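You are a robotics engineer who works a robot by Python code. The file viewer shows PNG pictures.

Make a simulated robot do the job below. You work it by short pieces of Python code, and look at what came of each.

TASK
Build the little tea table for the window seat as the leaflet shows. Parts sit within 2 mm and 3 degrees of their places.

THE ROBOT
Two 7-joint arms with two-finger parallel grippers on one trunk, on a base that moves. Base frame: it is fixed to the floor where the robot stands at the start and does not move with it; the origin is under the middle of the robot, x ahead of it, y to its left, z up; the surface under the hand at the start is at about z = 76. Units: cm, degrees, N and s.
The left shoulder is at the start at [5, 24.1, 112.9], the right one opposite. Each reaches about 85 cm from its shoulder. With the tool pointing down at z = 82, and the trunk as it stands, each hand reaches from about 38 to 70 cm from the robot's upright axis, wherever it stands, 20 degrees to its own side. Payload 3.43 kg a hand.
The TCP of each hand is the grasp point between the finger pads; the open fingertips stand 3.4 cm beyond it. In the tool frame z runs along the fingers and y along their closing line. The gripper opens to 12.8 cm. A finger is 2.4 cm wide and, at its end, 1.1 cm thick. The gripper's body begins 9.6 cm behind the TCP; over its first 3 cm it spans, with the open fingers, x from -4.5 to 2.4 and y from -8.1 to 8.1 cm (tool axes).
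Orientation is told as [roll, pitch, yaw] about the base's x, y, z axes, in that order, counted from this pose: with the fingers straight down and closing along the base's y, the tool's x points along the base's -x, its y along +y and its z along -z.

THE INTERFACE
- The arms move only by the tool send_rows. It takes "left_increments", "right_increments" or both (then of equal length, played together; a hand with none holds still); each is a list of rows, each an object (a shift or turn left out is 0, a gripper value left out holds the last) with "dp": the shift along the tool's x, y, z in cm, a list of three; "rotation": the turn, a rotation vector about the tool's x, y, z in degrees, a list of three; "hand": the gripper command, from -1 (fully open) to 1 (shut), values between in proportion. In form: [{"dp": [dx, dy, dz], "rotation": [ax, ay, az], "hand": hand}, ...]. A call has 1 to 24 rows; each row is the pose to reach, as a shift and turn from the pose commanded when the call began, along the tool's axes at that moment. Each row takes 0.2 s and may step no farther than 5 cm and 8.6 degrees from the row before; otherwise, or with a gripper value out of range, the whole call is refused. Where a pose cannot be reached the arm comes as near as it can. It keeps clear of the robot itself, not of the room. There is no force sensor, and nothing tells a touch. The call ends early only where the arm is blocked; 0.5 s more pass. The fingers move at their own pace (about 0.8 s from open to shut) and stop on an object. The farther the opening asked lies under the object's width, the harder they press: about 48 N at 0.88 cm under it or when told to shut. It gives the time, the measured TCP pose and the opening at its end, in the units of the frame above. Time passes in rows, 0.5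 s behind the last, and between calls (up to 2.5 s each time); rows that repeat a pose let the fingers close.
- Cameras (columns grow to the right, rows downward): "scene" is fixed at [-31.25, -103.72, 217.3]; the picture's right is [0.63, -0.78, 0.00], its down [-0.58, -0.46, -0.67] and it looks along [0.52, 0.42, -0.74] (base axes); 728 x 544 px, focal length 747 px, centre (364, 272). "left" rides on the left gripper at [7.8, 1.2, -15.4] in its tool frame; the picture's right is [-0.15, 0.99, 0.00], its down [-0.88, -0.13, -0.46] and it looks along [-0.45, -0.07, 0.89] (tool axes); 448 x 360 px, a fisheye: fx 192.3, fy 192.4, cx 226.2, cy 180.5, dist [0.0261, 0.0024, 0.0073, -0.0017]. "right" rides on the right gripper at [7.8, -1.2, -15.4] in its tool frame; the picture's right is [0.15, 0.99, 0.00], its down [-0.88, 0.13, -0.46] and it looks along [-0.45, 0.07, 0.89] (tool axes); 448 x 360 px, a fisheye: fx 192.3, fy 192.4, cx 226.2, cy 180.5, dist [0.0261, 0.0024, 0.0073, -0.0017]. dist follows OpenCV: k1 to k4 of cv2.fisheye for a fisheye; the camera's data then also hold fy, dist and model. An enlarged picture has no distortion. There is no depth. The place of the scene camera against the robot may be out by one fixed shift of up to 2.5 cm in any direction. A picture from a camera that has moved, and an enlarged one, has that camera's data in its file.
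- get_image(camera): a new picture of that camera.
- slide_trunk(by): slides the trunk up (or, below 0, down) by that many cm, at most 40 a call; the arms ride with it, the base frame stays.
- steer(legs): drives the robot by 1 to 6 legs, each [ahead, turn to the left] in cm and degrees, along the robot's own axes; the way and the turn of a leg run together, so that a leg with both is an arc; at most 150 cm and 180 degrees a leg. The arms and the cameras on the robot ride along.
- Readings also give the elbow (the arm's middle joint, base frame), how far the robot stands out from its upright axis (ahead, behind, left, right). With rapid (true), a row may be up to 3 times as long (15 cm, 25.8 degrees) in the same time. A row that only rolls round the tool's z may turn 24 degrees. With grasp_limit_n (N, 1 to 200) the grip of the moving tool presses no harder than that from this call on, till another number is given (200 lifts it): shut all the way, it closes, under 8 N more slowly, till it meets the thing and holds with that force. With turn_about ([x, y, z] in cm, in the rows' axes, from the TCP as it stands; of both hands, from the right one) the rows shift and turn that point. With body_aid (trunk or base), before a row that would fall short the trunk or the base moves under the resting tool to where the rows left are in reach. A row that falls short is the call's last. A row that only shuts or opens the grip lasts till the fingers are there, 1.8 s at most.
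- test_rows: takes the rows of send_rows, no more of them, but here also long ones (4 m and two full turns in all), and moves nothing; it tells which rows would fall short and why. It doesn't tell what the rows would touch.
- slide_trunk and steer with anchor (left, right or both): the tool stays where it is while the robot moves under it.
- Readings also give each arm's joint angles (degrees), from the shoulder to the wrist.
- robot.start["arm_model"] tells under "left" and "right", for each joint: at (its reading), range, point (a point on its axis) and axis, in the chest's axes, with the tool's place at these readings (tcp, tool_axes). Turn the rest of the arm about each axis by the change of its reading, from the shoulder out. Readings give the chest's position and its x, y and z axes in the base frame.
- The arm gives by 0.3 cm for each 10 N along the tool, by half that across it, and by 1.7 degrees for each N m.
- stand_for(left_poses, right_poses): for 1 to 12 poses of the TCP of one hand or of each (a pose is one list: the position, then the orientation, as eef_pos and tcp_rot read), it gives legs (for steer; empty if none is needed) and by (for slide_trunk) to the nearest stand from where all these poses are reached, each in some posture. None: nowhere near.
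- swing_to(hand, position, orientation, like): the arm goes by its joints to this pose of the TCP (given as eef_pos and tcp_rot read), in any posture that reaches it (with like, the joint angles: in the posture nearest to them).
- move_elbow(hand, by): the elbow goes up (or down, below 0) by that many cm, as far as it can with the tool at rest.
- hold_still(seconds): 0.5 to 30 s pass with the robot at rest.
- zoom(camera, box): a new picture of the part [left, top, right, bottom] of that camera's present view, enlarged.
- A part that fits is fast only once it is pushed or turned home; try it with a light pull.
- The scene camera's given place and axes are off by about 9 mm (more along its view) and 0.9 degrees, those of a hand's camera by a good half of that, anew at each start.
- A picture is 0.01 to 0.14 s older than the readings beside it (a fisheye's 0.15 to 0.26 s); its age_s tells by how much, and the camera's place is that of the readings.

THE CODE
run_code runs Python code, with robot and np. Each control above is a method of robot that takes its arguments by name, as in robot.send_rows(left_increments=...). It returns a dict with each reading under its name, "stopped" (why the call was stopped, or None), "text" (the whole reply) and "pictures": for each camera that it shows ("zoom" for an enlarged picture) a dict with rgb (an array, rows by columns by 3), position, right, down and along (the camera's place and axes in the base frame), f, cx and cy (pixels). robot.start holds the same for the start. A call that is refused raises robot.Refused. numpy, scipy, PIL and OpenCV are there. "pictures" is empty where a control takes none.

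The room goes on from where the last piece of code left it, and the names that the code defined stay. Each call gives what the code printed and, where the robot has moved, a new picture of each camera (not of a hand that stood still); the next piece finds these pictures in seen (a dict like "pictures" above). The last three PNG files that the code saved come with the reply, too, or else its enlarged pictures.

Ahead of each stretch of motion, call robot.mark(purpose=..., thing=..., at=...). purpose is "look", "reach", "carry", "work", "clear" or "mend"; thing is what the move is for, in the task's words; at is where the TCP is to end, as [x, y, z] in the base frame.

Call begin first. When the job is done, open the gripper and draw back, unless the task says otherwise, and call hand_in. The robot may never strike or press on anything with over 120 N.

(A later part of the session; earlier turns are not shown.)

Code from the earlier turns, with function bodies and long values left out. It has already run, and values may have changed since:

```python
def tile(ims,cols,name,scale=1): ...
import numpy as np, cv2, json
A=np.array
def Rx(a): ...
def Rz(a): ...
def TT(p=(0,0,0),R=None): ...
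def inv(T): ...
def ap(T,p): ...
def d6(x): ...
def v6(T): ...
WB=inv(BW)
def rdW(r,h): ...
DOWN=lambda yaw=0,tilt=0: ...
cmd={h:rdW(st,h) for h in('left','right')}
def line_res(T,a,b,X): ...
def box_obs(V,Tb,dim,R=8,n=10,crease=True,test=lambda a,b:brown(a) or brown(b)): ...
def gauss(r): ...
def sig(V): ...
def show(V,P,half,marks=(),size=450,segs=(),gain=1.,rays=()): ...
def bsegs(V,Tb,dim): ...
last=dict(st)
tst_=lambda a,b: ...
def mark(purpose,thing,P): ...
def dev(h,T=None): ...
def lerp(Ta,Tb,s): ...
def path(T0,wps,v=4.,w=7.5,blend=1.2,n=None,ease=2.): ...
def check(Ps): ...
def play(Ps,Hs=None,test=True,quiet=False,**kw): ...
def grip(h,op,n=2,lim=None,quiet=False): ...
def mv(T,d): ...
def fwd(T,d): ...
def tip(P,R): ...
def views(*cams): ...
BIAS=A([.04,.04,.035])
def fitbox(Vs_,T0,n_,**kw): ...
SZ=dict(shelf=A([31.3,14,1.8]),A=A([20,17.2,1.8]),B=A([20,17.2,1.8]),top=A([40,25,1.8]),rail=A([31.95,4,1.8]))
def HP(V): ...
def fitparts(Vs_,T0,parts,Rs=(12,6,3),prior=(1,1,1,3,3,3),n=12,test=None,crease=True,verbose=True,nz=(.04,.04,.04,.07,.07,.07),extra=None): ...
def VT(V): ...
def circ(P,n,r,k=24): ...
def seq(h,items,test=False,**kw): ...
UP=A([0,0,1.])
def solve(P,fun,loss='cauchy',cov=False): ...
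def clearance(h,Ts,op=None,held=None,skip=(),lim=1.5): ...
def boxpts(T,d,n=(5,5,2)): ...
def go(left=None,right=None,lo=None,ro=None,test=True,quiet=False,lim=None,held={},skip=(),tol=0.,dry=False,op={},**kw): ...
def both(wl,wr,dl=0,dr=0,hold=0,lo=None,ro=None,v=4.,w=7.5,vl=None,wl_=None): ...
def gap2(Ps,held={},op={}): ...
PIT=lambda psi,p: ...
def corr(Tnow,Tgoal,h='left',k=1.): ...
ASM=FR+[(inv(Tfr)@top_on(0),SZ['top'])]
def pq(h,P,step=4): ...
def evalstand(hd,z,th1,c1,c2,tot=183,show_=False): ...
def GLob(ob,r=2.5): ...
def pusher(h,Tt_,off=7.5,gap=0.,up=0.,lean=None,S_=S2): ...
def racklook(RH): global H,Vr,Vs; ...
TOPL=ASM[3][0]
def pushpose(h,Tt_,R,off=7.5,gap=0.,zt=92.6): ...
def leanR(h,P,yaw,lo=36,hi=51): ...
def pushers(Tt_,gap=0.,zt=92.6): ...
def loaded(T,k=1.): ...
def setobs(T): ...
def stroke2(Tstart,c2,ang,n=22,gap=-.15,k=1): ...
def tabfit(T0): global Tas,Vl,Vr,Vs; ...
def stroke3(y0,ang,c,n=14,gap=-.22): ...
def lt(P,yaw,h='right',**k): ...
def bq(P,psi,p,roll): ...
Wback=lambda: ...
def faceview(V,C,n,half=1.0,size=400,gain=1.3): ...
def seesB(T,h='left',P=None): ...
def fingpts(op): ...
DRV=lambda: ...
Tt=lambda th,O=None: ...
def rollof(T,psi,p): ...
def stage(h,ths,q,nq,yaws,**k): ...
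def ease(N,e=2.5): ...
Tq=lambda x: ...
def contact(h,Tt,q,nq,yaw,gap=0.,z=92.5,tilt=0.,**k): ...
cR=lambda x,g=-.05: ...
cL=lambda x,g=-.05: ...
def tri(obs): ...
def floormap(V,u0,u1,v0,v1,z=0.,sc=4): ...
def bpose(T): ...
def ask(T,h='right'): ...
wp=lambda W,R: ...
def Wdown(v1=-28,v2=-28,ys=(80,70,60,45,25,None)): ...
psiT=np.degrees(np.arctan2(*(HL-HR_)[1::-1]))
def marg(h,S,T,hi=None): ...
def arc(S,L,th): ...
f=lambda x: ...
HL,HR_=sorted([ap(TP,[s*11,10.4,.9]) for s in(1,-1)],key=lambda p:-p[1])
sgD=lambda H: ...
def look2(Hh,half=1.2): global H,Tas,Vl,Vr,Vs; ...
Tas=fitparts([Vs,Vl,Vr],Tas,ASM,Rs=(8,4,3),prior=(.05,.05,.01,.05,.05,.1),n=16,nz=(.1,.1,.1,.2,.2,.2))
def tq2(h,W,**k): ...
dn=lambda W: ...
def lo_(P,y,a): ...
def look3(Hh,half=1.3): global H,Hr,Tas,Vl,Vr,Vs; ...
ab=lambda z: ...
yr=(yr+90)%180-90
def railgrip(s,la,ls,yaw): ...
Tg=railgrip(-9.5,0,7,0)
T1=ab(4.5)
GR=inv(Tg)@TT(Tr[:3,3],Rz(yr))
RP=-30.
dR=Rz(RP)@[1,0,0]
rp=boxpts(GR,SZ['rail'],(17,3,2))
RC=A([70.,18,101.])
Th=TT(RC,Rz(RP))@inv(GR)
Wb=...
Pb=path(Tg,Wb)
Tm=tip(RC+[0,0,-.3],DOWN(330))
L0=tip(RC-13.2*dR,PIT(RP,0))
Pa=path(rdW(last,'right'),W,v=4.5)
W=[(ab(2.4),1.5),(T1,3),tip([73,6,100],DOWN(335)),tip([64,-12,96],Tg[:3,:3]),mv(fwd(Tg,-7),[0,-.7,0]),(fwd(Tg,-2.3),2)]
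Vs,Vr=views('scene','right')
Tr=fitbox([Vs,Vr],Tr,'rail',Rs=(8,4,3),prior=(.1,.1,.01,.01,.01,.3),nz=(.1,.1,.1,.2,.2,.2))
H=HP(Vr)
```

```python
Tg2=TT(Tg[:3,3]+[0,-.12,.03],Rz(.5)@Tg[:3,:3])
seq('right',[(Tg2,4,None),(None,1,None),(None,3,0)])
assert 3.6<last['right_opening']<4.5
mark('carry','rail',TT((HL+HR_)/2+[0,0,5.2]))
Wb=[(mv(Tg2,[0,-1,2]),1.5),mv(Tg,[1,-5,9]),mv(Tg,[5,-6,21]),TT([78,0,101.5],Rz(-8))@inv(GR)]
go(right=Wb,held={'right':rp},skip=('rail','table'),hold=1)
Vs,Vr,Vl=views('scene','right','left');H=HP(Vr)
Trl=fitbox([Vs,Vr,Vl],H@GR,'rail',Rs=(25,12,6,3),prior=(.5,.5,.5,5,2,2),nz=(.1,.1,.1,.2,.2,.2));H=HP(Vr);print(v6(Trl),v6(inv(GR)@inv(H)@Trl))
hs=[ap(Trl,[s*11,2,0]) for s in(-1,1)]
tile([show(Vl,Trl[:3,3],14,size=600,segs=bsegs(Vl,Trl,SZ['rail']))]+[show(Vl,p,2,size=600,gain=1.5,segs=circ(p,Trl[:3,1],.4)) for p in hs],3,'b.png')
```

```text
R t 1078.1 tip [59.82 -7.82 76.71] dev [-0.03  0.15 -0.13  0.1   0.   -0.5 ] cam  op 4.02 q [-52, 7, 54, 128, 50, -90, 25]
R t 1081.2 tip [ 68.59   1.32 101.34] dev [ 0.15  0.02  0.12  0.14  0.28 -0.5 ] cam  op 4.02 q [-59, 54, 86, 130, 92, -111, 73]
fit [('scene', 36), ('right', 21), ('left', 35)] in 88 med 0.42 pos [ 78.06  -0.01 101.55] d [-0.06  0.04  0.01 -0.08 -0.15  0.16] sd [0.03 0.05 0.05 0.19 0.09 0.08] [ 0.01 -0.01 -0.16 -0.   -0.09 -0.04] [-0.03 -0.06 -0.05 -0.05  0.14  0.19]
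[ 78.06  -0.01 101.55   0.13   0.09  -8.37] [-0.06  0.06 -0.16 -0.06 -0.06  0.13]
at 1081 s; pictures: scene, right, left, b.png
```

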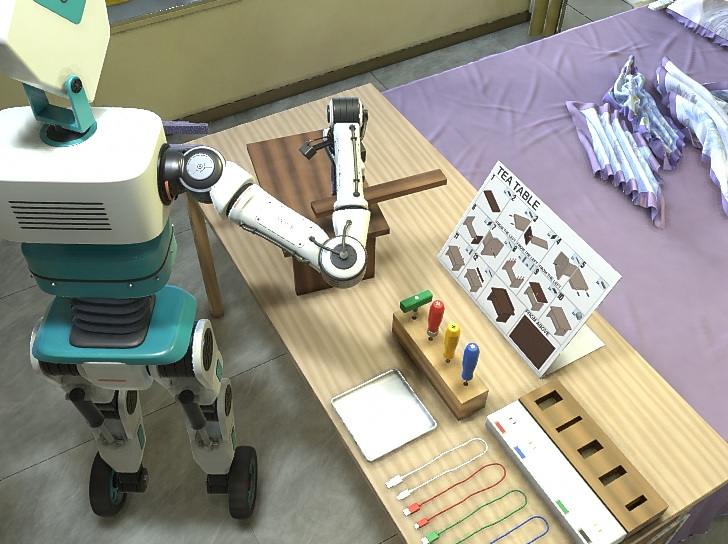

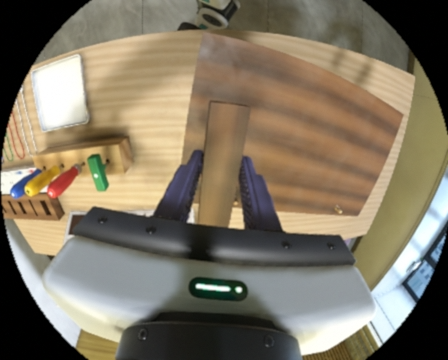

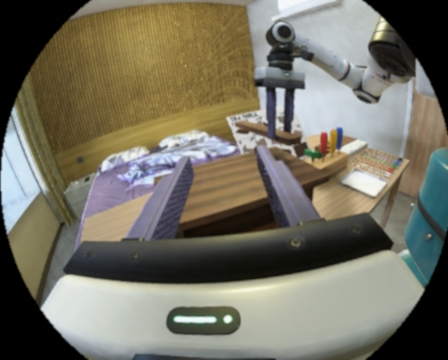

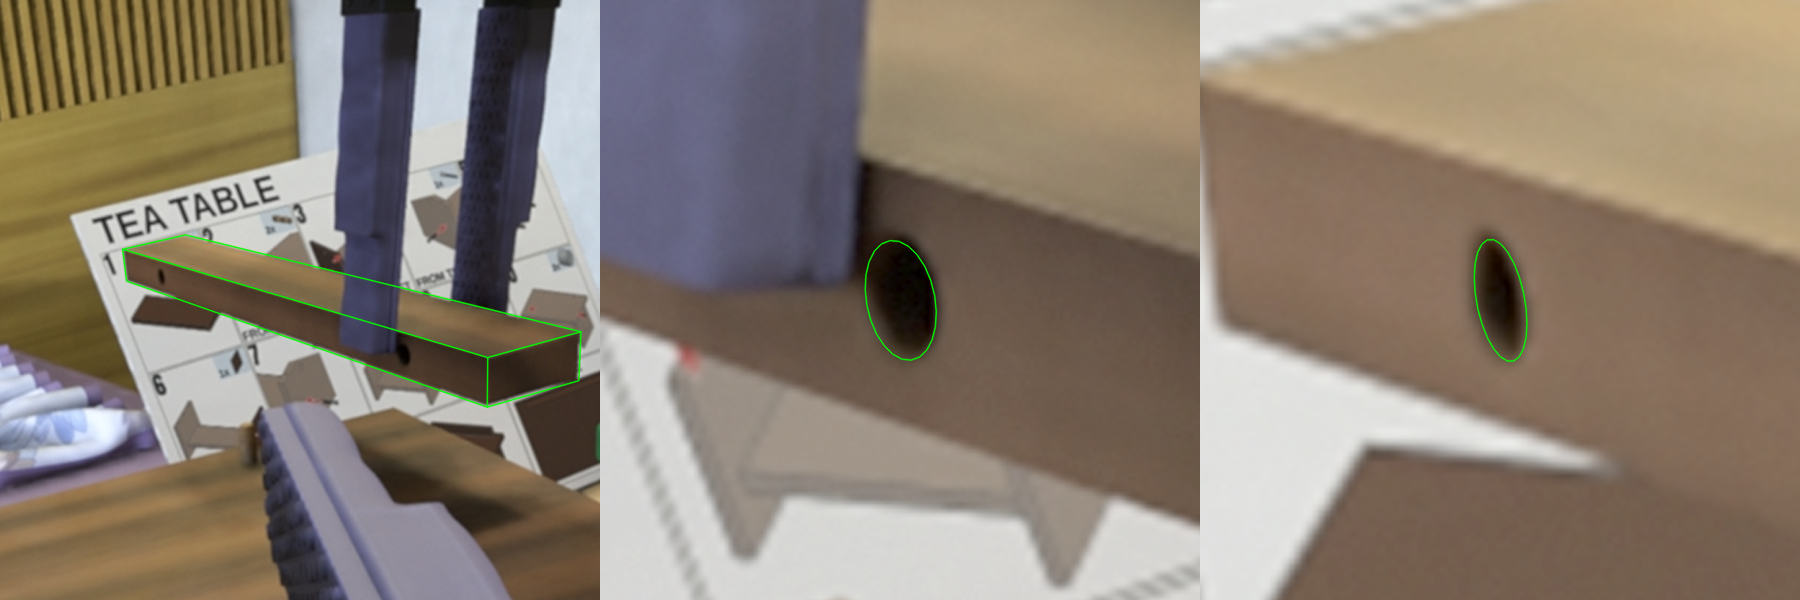

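```python
GR=inv(H)@Trl;rp=boxpts(GR,SZ['rail'],(33,5,2));Th=TT(RC,Rz(RP))@inv(GR)
Lp=tip(RC-18.2*dR,PIT(RP,0))
Ps,Hs=both([fwd(mv(Lp,[0,0,1]),-3.5),Lp],[TT([76,11,101.5],Rz(-22))@inv(GR),Th],hold=2,dl=3,vl=2.5)
print(len(Ps['left']),check(Ps),gap2(Ps,held={'right':rp}),clearance('left',Ps['left'],lim=3),clearance('right',Ps['right'],held=rp,skip=('rail',),lim=3))
assert all('every' in x for x in check(Ps))
play(Ps,Hs)
Vs,Vr,Vl=views('scene','right','left');H=HP(Vr)
Trl=fitbox([Vs,Vr,Vl],H@GR,'rail',Rs=(20,10,6,3),prior=(.3,.3,.3,2,1,1),nz=(.1,.1,.1,.2,.2,.2));H=HP(Vr);HLf=HP(Vl);print(v6(Trl),'end in left tool',ap(inv(HLf),ap(Trl,[-16,0,0])),dev('left',HLf),dev('right',H))
tile([show(Vl,ap(Trl,[-14,0,0]),6,size=600,segs=bsegs(Vl,Trl,SZ['rail']))],1,'b.png')
```

```text
12 ['every row is in reach', 'every row is in reach'] [23. 23. 20. 17. 14. 10.  7.  5.  3.  3.  3.  3.] {} {}
L t 1084.7 tip [ 54.24  27.1  101.  ] dev [-0.32  0.05 -0.05  0.02  0.1   0.2 ] cam  op 6.58 q [60, 20, -97, 101, -141, -11, 19]
R t 1084.7 tip [ 61.81  22.69 101.01] dev [ 0.05  0.01  0.01  0.23 -0.09 -0.47] cam  op 4.02 q [-48, 102, 56, 131, 95, -86, 141]
fit [('scene', 7), ('right', 23), ('left', 25)] in 48 med 0.39 pos [ 70.15  18.01 101.12] d [ 0.08  0.09  0.06  2.4  -1.18  0.19] sd [0.05 0.08 0.08 0.29 0.2  0.15] [-0.01  0.07 -0.24  0.13 -0.1  -0.08] [-0.02 -0.14  0.04  0.14 -0.04  0.06]
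[ 70.15  18.01 101.12   2.85  -0.51 -30.35] end in left tool [ 0.26 -0.19  5.99] [-0.25  0.1  -0.04  0.08  0.16  0.3 ] [ 0.14  0.02  0.31  0.01 -0.07 -0.47]
at 1085 s; pictures: scene, right, left, b.png
```

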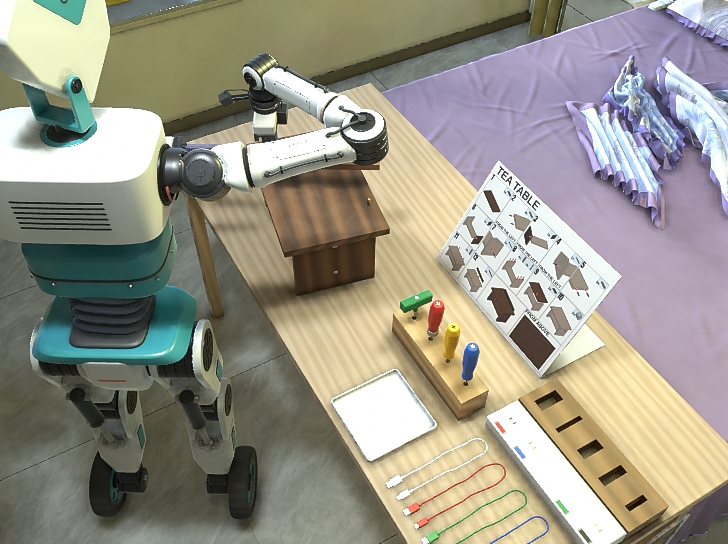

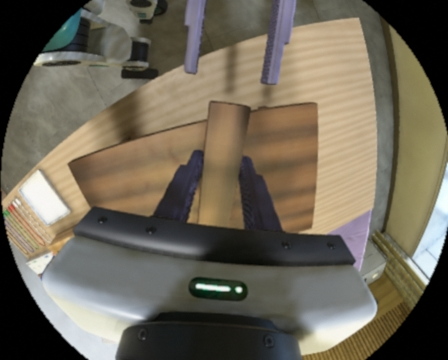

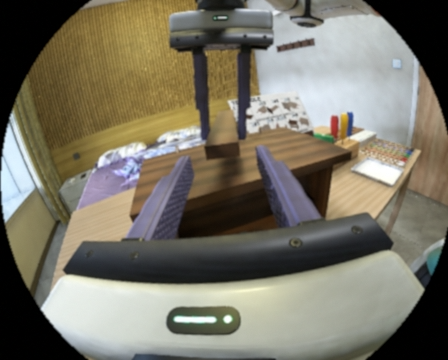

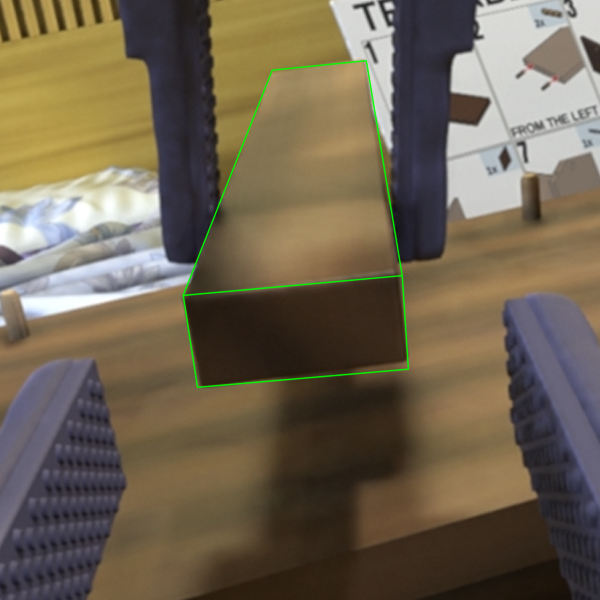

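```python
print(last['time_s'],last['left_opening'],last['right_opening'],v6(Trl))
Vs,Vr,Vl=views('scene','right','left')
Trl=fitbox([Vs,Vr,Vl],Trl,'rail',Rs=(10,6,3),prior=(.3,.3,.3,2,1,1),nz=(.1,.1,.1,.2,.2,.2));H=HP(Vr);HLf=HP(Vl);print(v6(Trl))
# left hand end-on, square to the rail, 3.2 cm of it between the pads
Lg_act=tip(ap(Trl,[-12.8,0,0]),Trl[:3,:3]@PIT(0,0));Lg=Lg_act@inv(HLf)@cmd['left']
print(v6(inv(cmd['left'])@Lg),tq2('left',[Lg,Lg@TT((0,0,0),Rz(-46)),Lg@TT((0,0,0),Rz(-93))]))
Ps={'left':path(cmd['left'],[Lg],v=2)};Ps['right']=[cmd['right']]*len(Ps['left']);print(gap2(Ps))
```

```text
1084.7 6.58 4.02 [ 70.15  18.01 101.12   2.85  -0.51 -30.35]
fit [('scene', 7), ('right', 23), ('left', 25)] in 48 med 0.34 pos [ 70.16  18.02 101.13] d [ 0.    0.    0.    0.09 -0.06 -0.  ] sd [0.05 0.08 0.08 0.28 0.2  0.15] [-0.01  0.07 -0.24  0.1  -0.09 -0.08] [-0.02 -0.14  0.04  0.14 -0.03  0.07]
[ 70.16  18.02 101.13   2.95  -0.54 -30.35]
[ 0.24 -0.22  5.79 -0.66 -0.07  2.95] OK
[7. 6. 4. 2. 2.]
at 1085 s; pictures: scene
```

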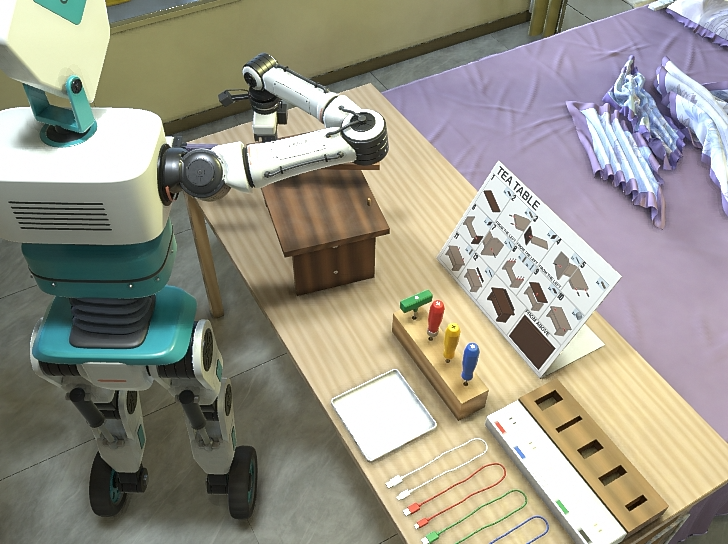

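```python
mark('reach','rail',Lg)
seq('left',[(Lg,5,5.4),(None,1,None),(None,3,0)],grasp_limit_n=200)
assert 3.6<last['left_opening']<4.3
grip('right',6.2,n=2)
Vs,Vr,Vl=views('scene','right','left')
Trl=fitbox([Vs,Vr,Vl],Trl,'rail',Rs=(14,8,4,3),prior=(.3,.3,.3,2,1,1),nz=(.1,.1,.1,.2,.2,.2));H=HP(Vr);HLf=HP(Vl);GL=inv(HLf)@Trl;print(v6(Trl),dev('left',HLf))
tile([show(Vl,ap(Trl,[-12,0,0]),6,size=500,segs=bsegs(Vl,Trl,SZ['rail'])),show(Vr,ap(Trl,[-12,0,0]),6,size=500,segs=bsegs(Vr,Trl,SZ['rail']))],2,'b.png')
```

```text
L t 1087.3 tip [ 59.34  24.36 101.24] dev [-0.22 -0.03 -0.01 -0.38  0.25  0.26] cam  op 3.97 q [60, 10, -96, 92, -140, -10, 17]
R t 1088.3 tip [ 61.81  22.69 101.01] dev [ 0.08  0.15 -0.06  0.19  0.05 -0.37] cam  op 6.23 q [-48, 102, 56, 131, 95, -86, 140]
fit [('scene', 8), ('right', 20), ('left', 26)] in 49 med 0.65 pos [ 70.22  18.09 100.84] d [ 0.07  0.08 -0.29  0.13  0.33 -0.2 ] sd [0.05 0.08 0.08 0.29 0.21 0.16] [-0.03  0.08 -0.22  0.1  -0.2   0.  ] [ 0.01 -0.12 -0.22  0.18 -0.02  0.08]
[ 70.22  18.09 100.84   2.99  -0.19 -30.56] [-0.32  0.26 -0.19  0.04  0.48  0.13]
at 1088 s; pictures: scene, right, left, b.png
```

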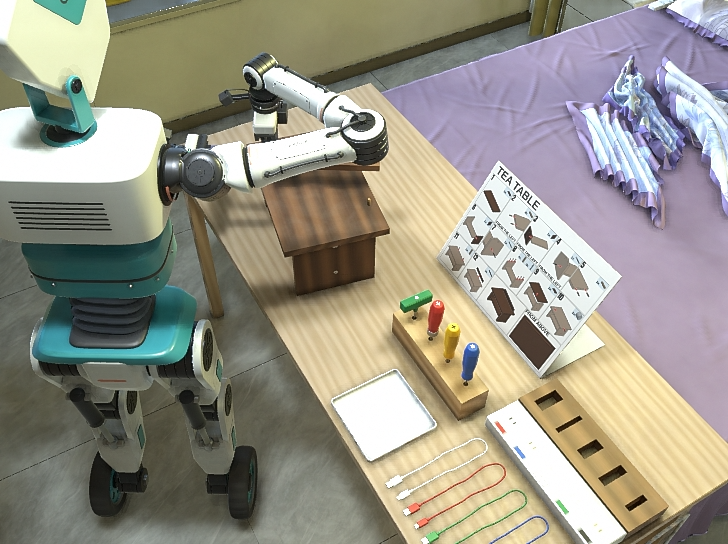

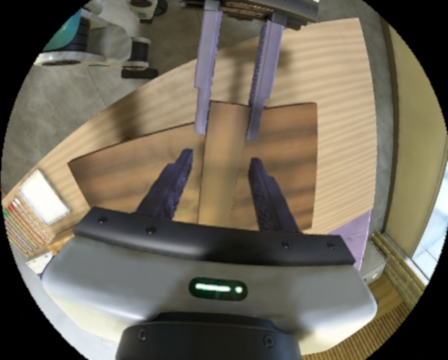

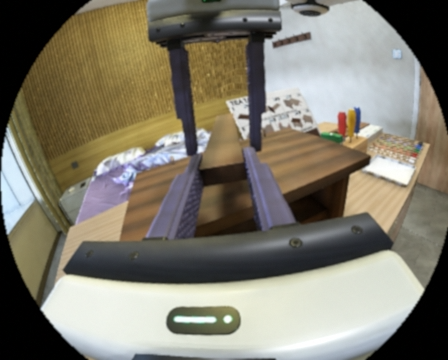

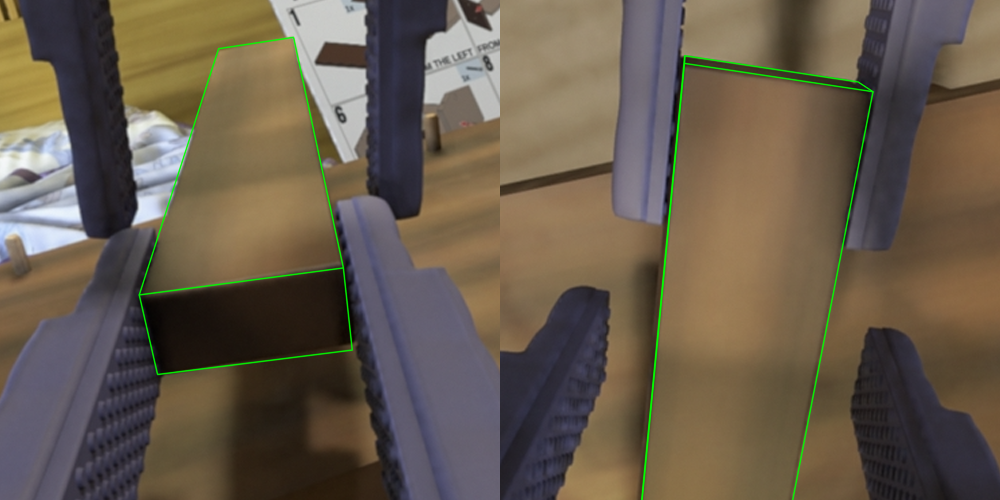

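```python
Trg=TT(Trl[:3,3]*[1,1,0]+[0,0,101.],Rz(-30.5)@Rx(-90))      # holes (+y) down
L1=corr(Trl,Trg,'left') if False else Trg@inv(Trl)@cmd['left']
Tm=tip(Trg[:3,3]+[0,0,-.45],DOWN(-30.5))
Ps,Hs=both([L1],[Tm],hold=2,wl_=8.2,v=1.4,ro=[(11,4.)])
print(len(Ps['left']),check(Ps),gap2(Ps),clearance('left',Ps['left'],held=boxpts(GL,SZ['rail'],(17,3,2)),skip=('rail',),lim=3))
print([round(float(np.abs(ap(inv(b),boxpts(a@GL,SZ['rail'],(33,2,2)))[:,1])[np.abs(ap(inv(b),boxpts(a@GL,SZ['rail'],(33,2,2)))[:,0])<1.5].max()),1) for a,b in zip(Ps['left'],Ps['right'])])
assert all('every' in x for x in check(Ps))
mark('carry','rail',Tm);play(Ps,Hs)
Vs,Vr,Vl=views('scene','right','left')
Trl=fitbox([Vs,Vr,Vl],HP(Vl)@GL,'rail',Rs=(20,10,5,3),prior=(.3,.3,.3,1,1,1),nz=(.1,.1,.1,.2,.2,.2));H=HP(Vr);HLf=HP(Vl);print(v6(Trl),v6(inv(H)@Trl),dev('right',H))
tile([show(Vl,ap(Trl,[-6,0,0]),9,size=500,segs=bsegs(Vl,Trl,SZ['rail'])),show(Vr,ap(Trl,[-6,0,0]),9,size=500,segs=bsegs(Vr,Trl,SZ['rail']))],2,'b.png')
```

```text
16 ['every row is in reach', 'every row is in reach'] [ 2.  3.  5.  6.  7.  9. 10. 11. 11. 11. 11. 12. 12. 12. 12. 12.] {'finger/top': (2.84, 9, 16)}
[2.4, 2.4, 2.4, 2.4, 2.4, 2.3, 2.2, 2.1, 2.0, 1.8, 1.7, 1.5, 1.3, 1.2, 1.2, 1.2]
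L t 1091.6 tip [ 59.54  24.71 101.12] dev [-0.29  0.1  -0.01 -0.1   0.73  0.19] cam  op 3.97 q [72, 7, -110, 92, -104, -20, 84]
R t 1091.6 tip [ 70.22  18.09 100.55] dev [ 0.27 -0.12 -0.01  0.27  0.07 -0.4 ] cam  op 4.03 q [-46, 95, 53, 116, 96, -95, 119]
fit [('scene', 1), ('right', 24), ('left', 19)] in 41 med 0.33 pos [ 70.45  18.33 101.26] d [-0.    0.04  0.36 -0.24 -0.1  -0.11] sd [0.11 0.09 0.11 0.35 0.53 0.17] [ 0.   -0.01  0.29  0.06 -0.01 -0.05] [ 0.01  0.25  0.   -0.28 -0.04  0.06]
[ 70.45  18.33 101.26 -88.07  23.83 -23.34] [  0.25   0.27   2.39   1.04 126.24 127.5 ] [ 0.31 -0.13 -0.3   0.22  0.04 -0.44]
at 1092 s; pictures: scene, right, left, b.png
```

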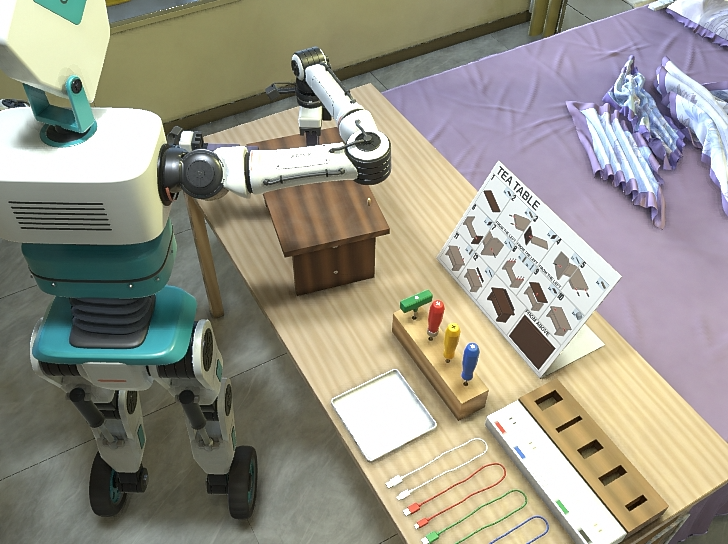

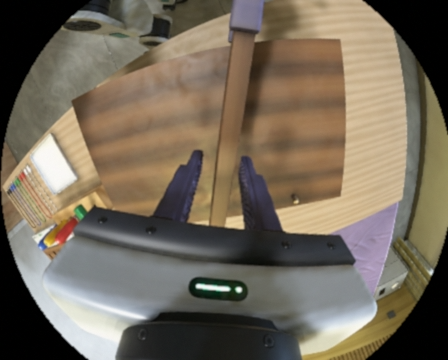

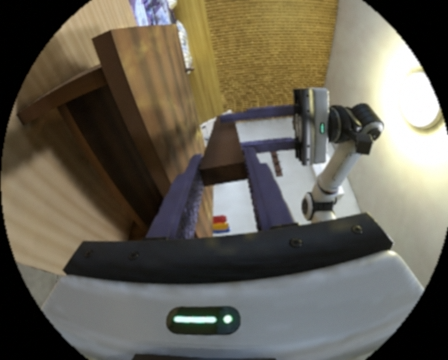

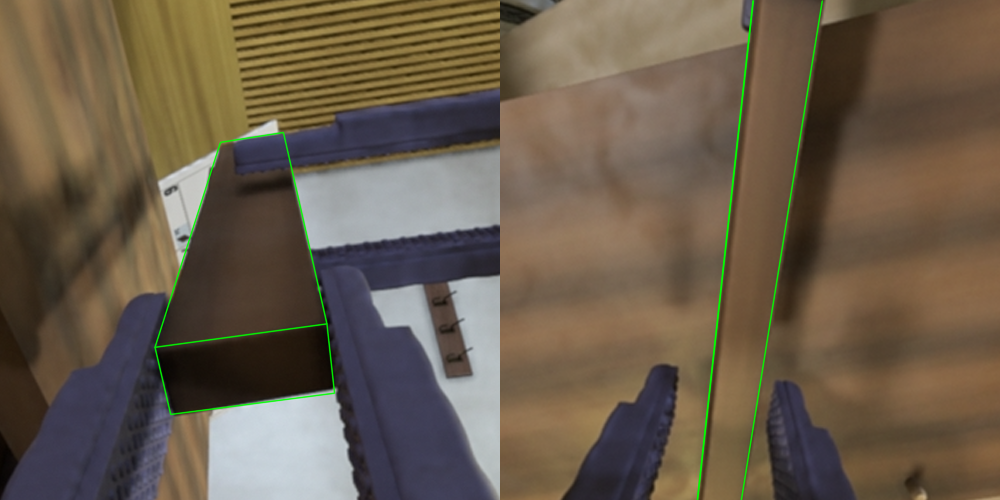

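```python
G0=TT((0,0,2.6),np.c_[[-1,0,0],[0,0,1],[0,1,0]].astype(float));Hw=Trl@inv(G0);print(v6(inv(H)@Hw))
Tm2=Hw@inv(H)@cmd['right']
seq('right',[(Tm2,2,None),(None,3,0)],grasp_limit_n=200)
assert 1.5<last['right_opening']<2.
grip('left',6.,n=2)
assert last['left_opening']>5
print(rdW(last,'left')[:3,3],Trl[:3,3])
Vs,Vr,Vl=views('scene','right','left')
Trl=fitbox([Vs,Vr,Vl],HP(Vr)@G0,'rail',Rs=(14,8,4,3),prior=(.3,.3,.3,1,1,1),nz=(.1,.1,.1,.2,.2,.2));H=HP(Vr);GR=inv(H)@Trl;print(v6(inv(G0)@GR),GR[:3,3])
tile([show(Vl,ap(Trl,[-6,0,0]),9,size=500,segs=bsegs(Vl,Trl,SZ['rail'])),show(Vr,ap(Trl,[-8,0,0]),11,size=500,segs=bsegs(Vr,Trl,SZ['rail']))],2,'b.png')
```

```text
[ 0.25  0.29 -0.21  0.57  0.07 -0.88]
R t 1093.6 tip [ 70.14  18.44 100.76] dev [ 0.17 -0.08 -0.08  0.03  0.13 -0.58] cam  op 1.75 q [-46, 96, 52, 115, 97, -94, 119]
L t 1094.6 tip [ 59.54  24.71 101.12] dev [-0.12  0.08  0.12  0.12 -0.09 -0.01] cam  op 5.96 q [71, 7, -110, 91, -104, -21, 84]
[ 56.47  26.48 101.24] [ 70.45  18.33 101.26]
fit [('scene', 1), ('right', 11), ('left', 6)] in 18 med 0.56 pos [ 70.35  18.36 101.36] d [ 0.03  0.06 -0.12  0.18  0.83 -0.23] sd [0.16 0.16 0.1  0.61 0.47 0.18] [-0.    0.09 -0.24 -0.02  0.01  0.1 ] [ 0.   -0.1  -0.    0.17  0.04  0.01]
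[-0.    0.36 -0.02 -0.27  0.12  0.8 ] [ 0.   -0.02  2.96]
at 1095 s; pictures: scene, right, left, b.png
```

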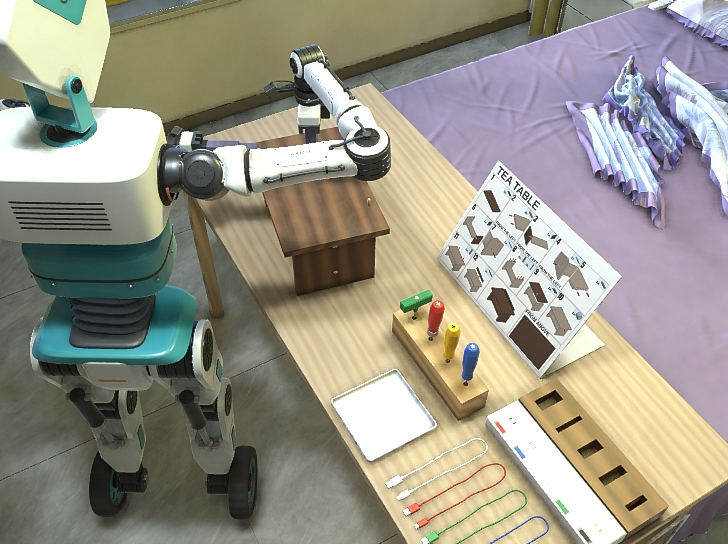

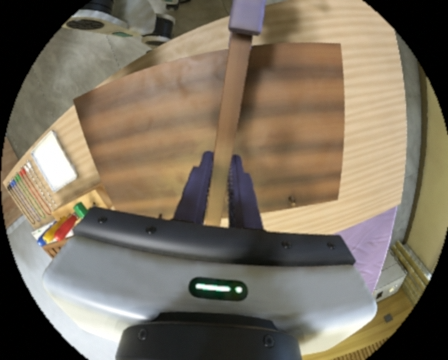

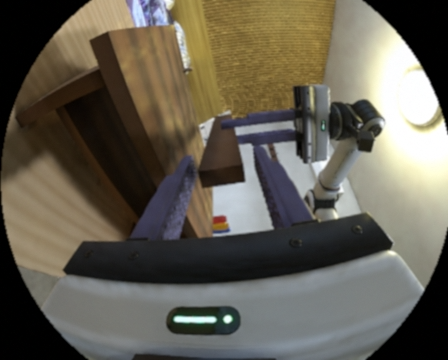

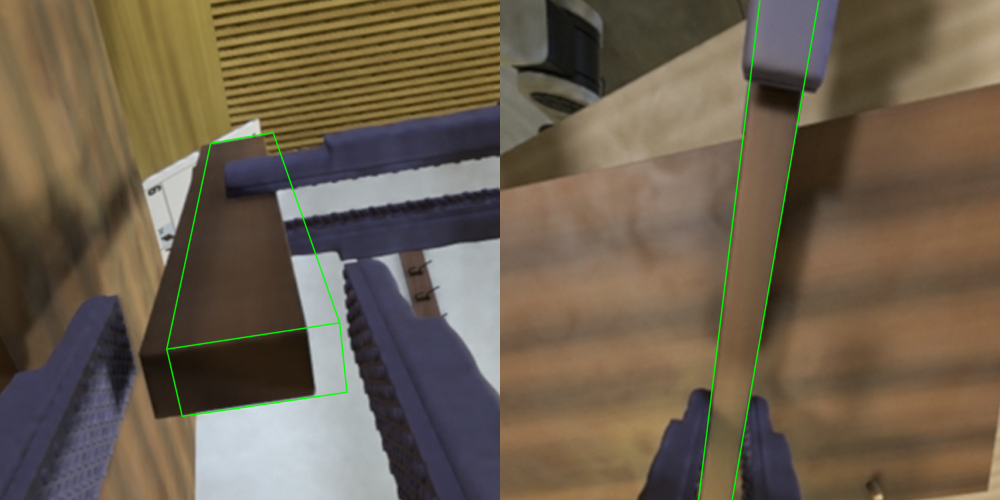

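```python
for V in(Vr,Vl):V.pop('T',None)
Trl=fitbox([Vs,Vr,Vl],mv(Trl,[0,0,-.6]),'rail',Rs=(25,14,8,4,3),prior=(.5,.5,.5,1,1,1),nz=(.1,.1,.1,.2,.2,.2));H=HP(Vr);GR=inv(H)@Trl;print(v6(inv(G0)@GR),GR[:3,3],dev('right',H))
tile([show(Vl,ap(Trl,[-6,0,0]),9,size=500,segs=bsegs(Vl,Trl,SZ['rail'])),show(Vr,ap(Trl,[-8,0,0]),11,size=500,segs=bsegs(Vr,Trl,SZ['rail']))],2,'b.png')
rp=boxpts(GR,SZ['rail'],(33,5,2));mid=(HL+HR_)/2
def railpose(psi,gap): return TT(mid+[0,0,1.8+gap+2.0],Rz(psi)@Rx(-90))
for ps in(psiT-180,psiT):
    W=[TT([74,16.5,101.2],Rz((-30.5*2+ps)/3)@Rx(-90))@inv(GR),TT([78.5,15,101.],Rz((-30.5+2*ps)/3)@Rx(-90))@inv(GR),railpose(ps,1.2)@inv(GR),railpose(ps,-1.8)@inv(GR)]
    print(ps,tq2('right',W));pq('right',path(cmd['right'],W),5)
```

```text
fit [('scene', 0), ('right', 12), ('left', 26)] in 35 med 0.44 pos [ 70.36  18.28 100.79] d [ 0.01 -0.08  0.03 -0.39 -0.12 -0.05] sd [0.1  0.08 0.09 0.43 0.29 0.14] [-0.    0.01 -0.05 -0.    0.08 -0.03] [-0.01 -0.05 -0.   -0.02 -0.03  0.01]
[ 0.06  0.74 -0.01 -0.54  0.31  0.43] [-0.06 -0.01  3.34] [ 0.17 -0.14 -0.03  0.28 -0.06 -0.28]
-101.96122137826524 OK
[[-18, 98, 23, 112, 98, -92, 128], [-7, 100, 8, 101, 99, -89, 151], [-13, 99, 8, 99, 97, -84, 171]]
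78.03877862173476 OK
[[-28, 97, 33, 114, 98, -92, 109], [-3, 99, 6, 108, 99, -89, 62], [-3, 101, 3, 100, 101, -87, 16], [-8, 99, 2, 98, 99, -83, -11]]
at 1095 s; pictures: scene, b.png
```

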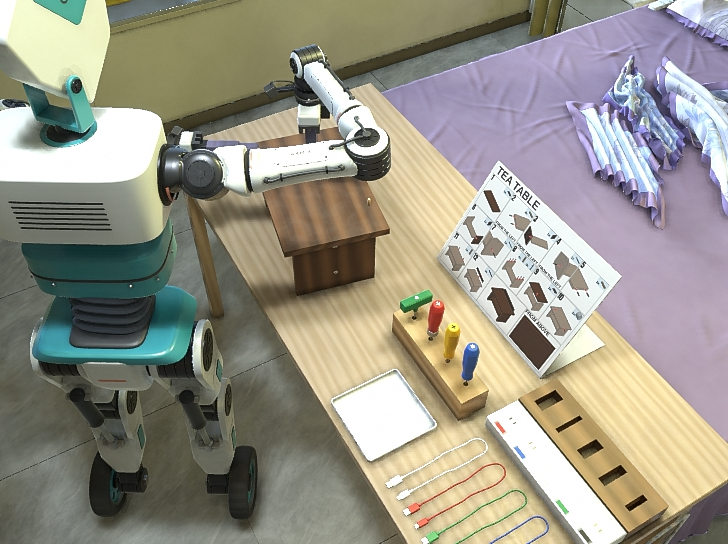

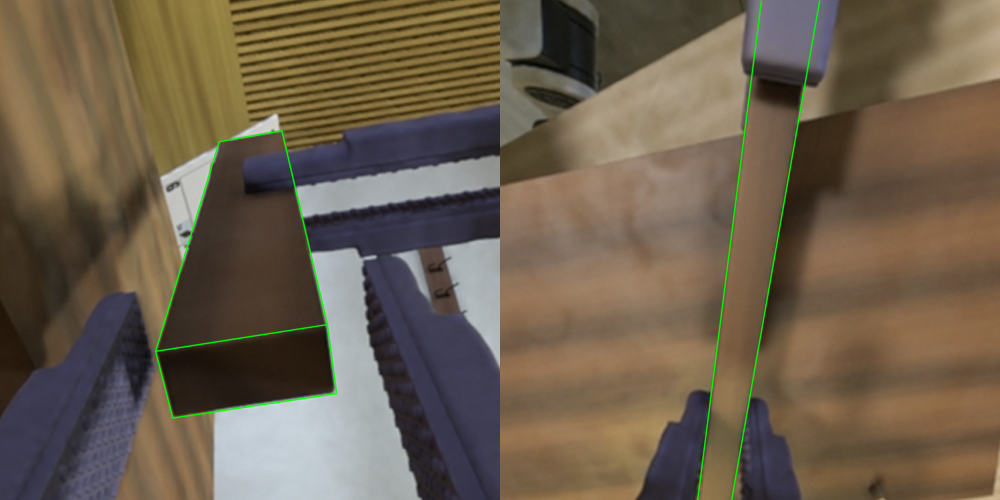

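```python
ps=psiT
W=[TT([73,17,101.2],Rz((-30.5*2+ps)/3)@Rx(-90))@inv(GR),TT([78,15.2,101.],Rz((-30.5+2*ps)/3)@Rx(-90))@inv(GR),railpose(ps,1.7)@inv(GR),(railpose(ps,.9)@inv(GR),1.)]
Ps,Hs=both([fwd(cmd['left'],-6.5)],W,hold=3,dr=2,vl=2.5,w=7.5)
print(len(Ps['left']),check(Ps),gap2(Ps,held={'right':rp}),clearance('right',Ps['right'],held=rp,skip=('rail',),lim=2))
assert all('every' in x for x in check(Ps))
mark('carry','rail',railpose(ps,-1.8)@inv(GR));play(Ps,Hs)
def raillook(Rs=(12,6,3),pic=True,pr=(.3,.3,.3,1,1,1)):
    global Vs,Vr,Vl,Tas,Trl,H,HL,HR_,GR,mid,psiT
    Vs,Vr,Vl=views('scene','right','left')
    Tas=fitparts([Vs,Vl,Vr],Tas,ASM,Rs=(8,4,3),prior=(.1,.1,.01,.05,.05,.2),n=16,nz=(.1,.1,.1,.2,.2,.2),verbose=True);H=HP(Vr)
    TP=Tas@TOPL;HL,HR_=sorted([ap(TP,[s*11,10.4,.9]) for s in(1,-1)],key=lambda p:-p[1]);mid=(HL+HR_)/2;psiT=np.degrees(np.arctan2(*(HL-HR_)[1::-1]))
    T0=H@GR;T=T0.copy();d=SZ['rail']-BIAS
    for R in Rs:
        ob=[(VT(V),sig(V),a*d,b*d,X) for V in(Vs,Vr,Vl) for V,a,b,X in box_obs(V,T,d,R=R,n=16,test=tst_)]
        fun=lambda p:[gauss(p['x']/A(pr))]+[line_res(C,ap(T0@d6(p['x']),a),ap(T0@d6(p['x']),b),X)/s for C,s,a,b,X in ob]
        p,sd,r=solve({'x':v6(inv(T0)@T)},fun);T=T0@d6(p['x'])
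    Trl=T;print('rail fit',len(r)-6,(np.abs(r[6:])<2).sum(),np.median(np.abs(r[6:])).round(2),'d',p['x'],'sd',sd['x'])
    Rg=Rz(psiT);eL=Rg.T@(ap(Trl,[11,2,0])-HL-[0,0,1.8]);eR=Rg.T@(ap(Trl,[-11,2,0])-HR_-[0,0,1.8]);print('holes from dowel tips (along, across, up): L',eL,'R',eR,'roll',np.degrees((Rg.T@Trl[:3,1])[1]).round(2),'dev',dev('right',H))
    if pic:
        sg=lambda V:bsegs(V,Trl,SZ['rail'])+sum([circ(P+[0,0,1.8],UP,.28)+circ(P,UP,.4) for P in(HL,HR_)],[])+sum([circ(ap(Trl,[s*11,2,0]),Trl[:3,1],.4) for s in(1,-1)],[])
        tile([show(Vr,HR_+[0,0,3],5,size=450,segs=sg(Vr),gain=1.3),show(Vs,HR_+[0,0,2.5],4,size=450,segs=sg(Vs),gain=1.3),show(Vs,HL+[0,0,2.5],4,size=450,segs=sg(Vs),gain=1.3),
              show(Vl,mid+[0,0,3],18,size=450,segs=sg(Vl)),show(Vl,HR_+[0,0,2.5],5.5,size=450,segs=sg(Vl),gain=1.3),show(Vl,HL+[0,0,2.5],5.5,size=450,segs=sg(Vl),gain=1.3)],3,'b.png')
    return eL,eR
eL,eR=raillook()
```

```text
22 ['every row is in reach', 'every row is in reach'] [ 1.  1.  1.  3.  5.  7. 10. 12. 15. 18. 21. 22. 23. 23. 24. 24. 24. 24. 24. 24. 24. 24.] {'held/dR': (1.0, 18, 22), 'held/dL': (1.03, 18, 22)}
L t 1099.1 tip [ 53.91  27.95 101.11] dev [-0.26 -0.04 -0.03  0.12 -0.09 -0.01] cam  op 5.96 q [74, 18, -114, 101, -107, -24, 86]
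R t 1099.1 tip [79.75 14.43 99.77] dev [ 0.3  -0.06 -0.02  0.1   0.14 -0.45] cam  op 1.74 q [-40, 92, 46, 98, 93, -95, -10]
fit [('scene', 97), ('left', 139), ('right', 41)] in 248 med 0.38 pos [69.59 16.63 81.55] d [ 0.    0.02  0.    0.04 -0.02  0.03] sd [0.01 0.01 0.01 0.02 0.02 0.02] [-0.15  0.08  0.03 -0.15  0.09 -0.07] [ 0.23  0.06 -0.06 -0.13  0.06  0.07]
rail fit 86 74 0.78 d [ 0.   -0.08  0.01  0.29 -0.11 -0.03] sd [0.01 0.01 0.01 0.19 0.03 0.04]
holes from dowel tips (along, across, up): L [-0.31 -0.28  1.1 ] R [-0.3  -0.09  1.07] roll 0.6 dev [ 0.16 -0.33  0.1   0.03  0.32 -0.59]
at 1099 s; pictures: scene, right, left, b.png
```

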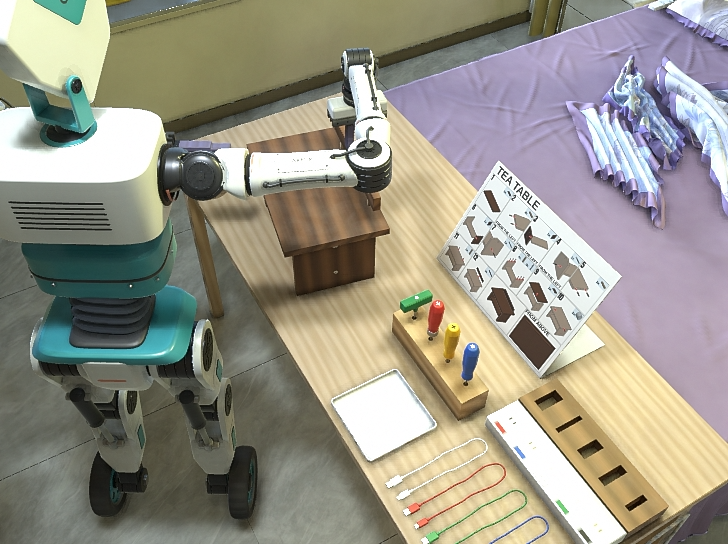

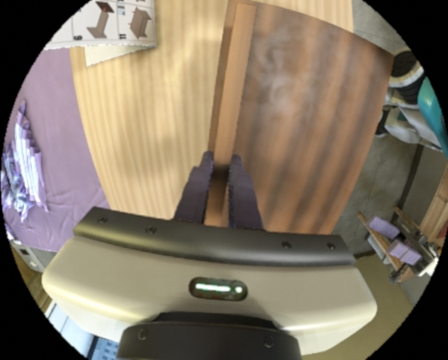

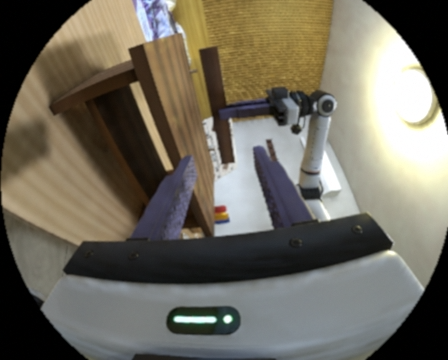

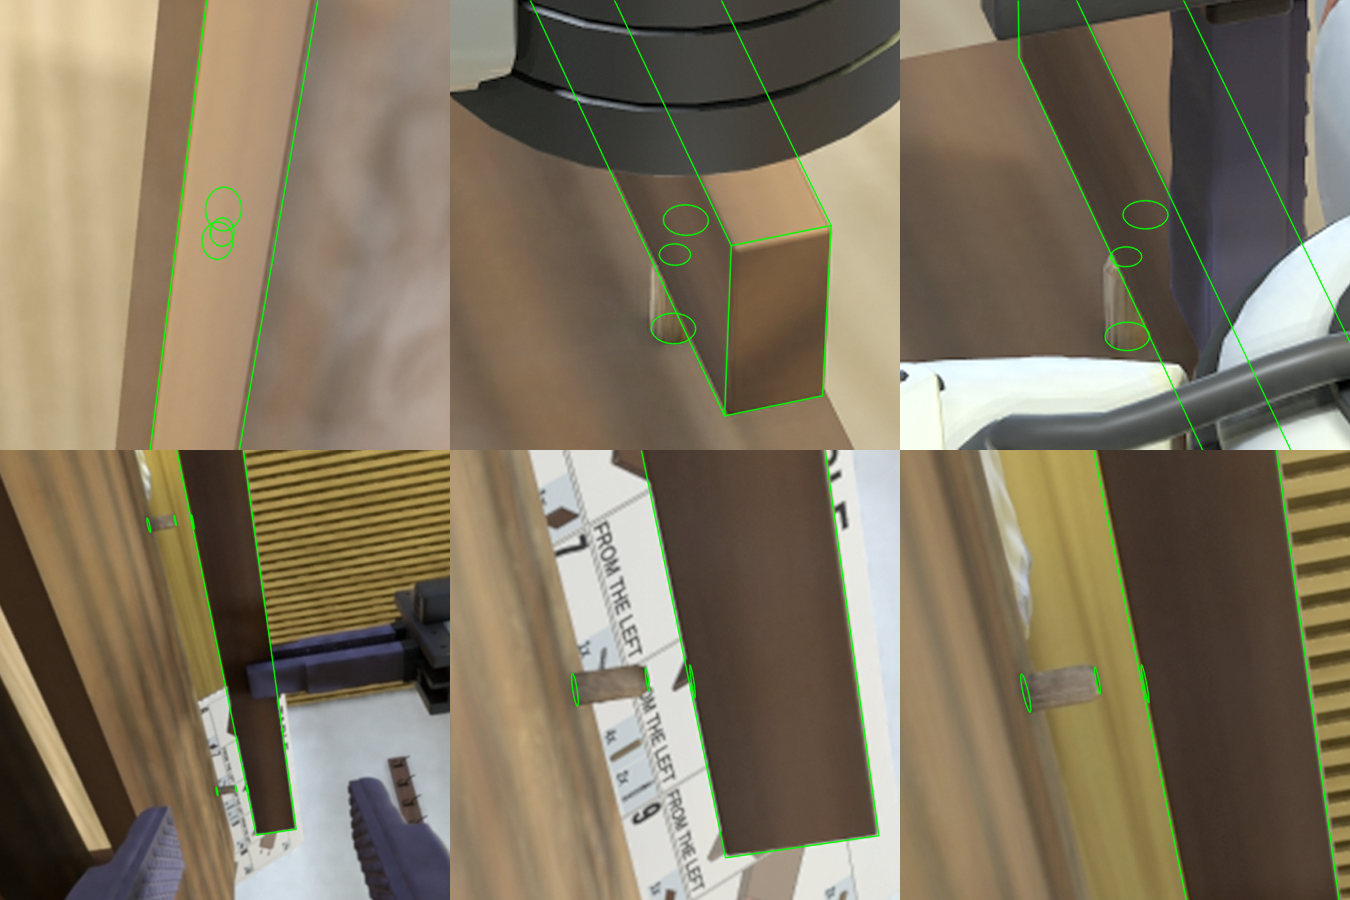

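```python
def railgoal(gap,k=1.):
    Tg=TT(mid+[0,0,1.8+gap+2.0],Rz(psiT)@Rx(-90));D=Tg@inv(Trl);Tn=D@cmd['right']
    return lerp(cmd['right'],Tn,k)
GR=inv(H)@Trl
T=railgoal(.28);print(v6(inv(cmd['right'])@T));seq('right',[(T,3,None),(None,2,None)],quiet=True)
eL,eR=raillook()
```

```text
[-0.3   0.23  0.81  0.6   0.01 -0.51]
fit [('scene', 93), ('left', 137), ('right', 25)] in 230 med 0.36 pos [69.59 16.62 81.55] d [ 0.   -0.    0.    0.01 -0.   -0.  ] sd [0.01 0.01 0.01 0.02 0.03 0.02] [-0.15  0.07  0.04 -0.15  0.09 -0.06] [-0.01  0.06 -0.05  0.03 -0.01 -0.1 ]
rail fit 88 71 0.73 d [-0.42  0.07  0.03  1.23 -0.09  0.07] sd [0.02 0.01 0.01 0.42 0.03 0.04]
holes from dowel tips (along, across, up): L [-0.08  0.18  0.24] R [-0.08  0.04  0.13] roll 1.01 dev [ 0.17 -0.01  0.08  0.25  0.05 -0.32]
at 1100 s; pictures: scene, right, b.png
```

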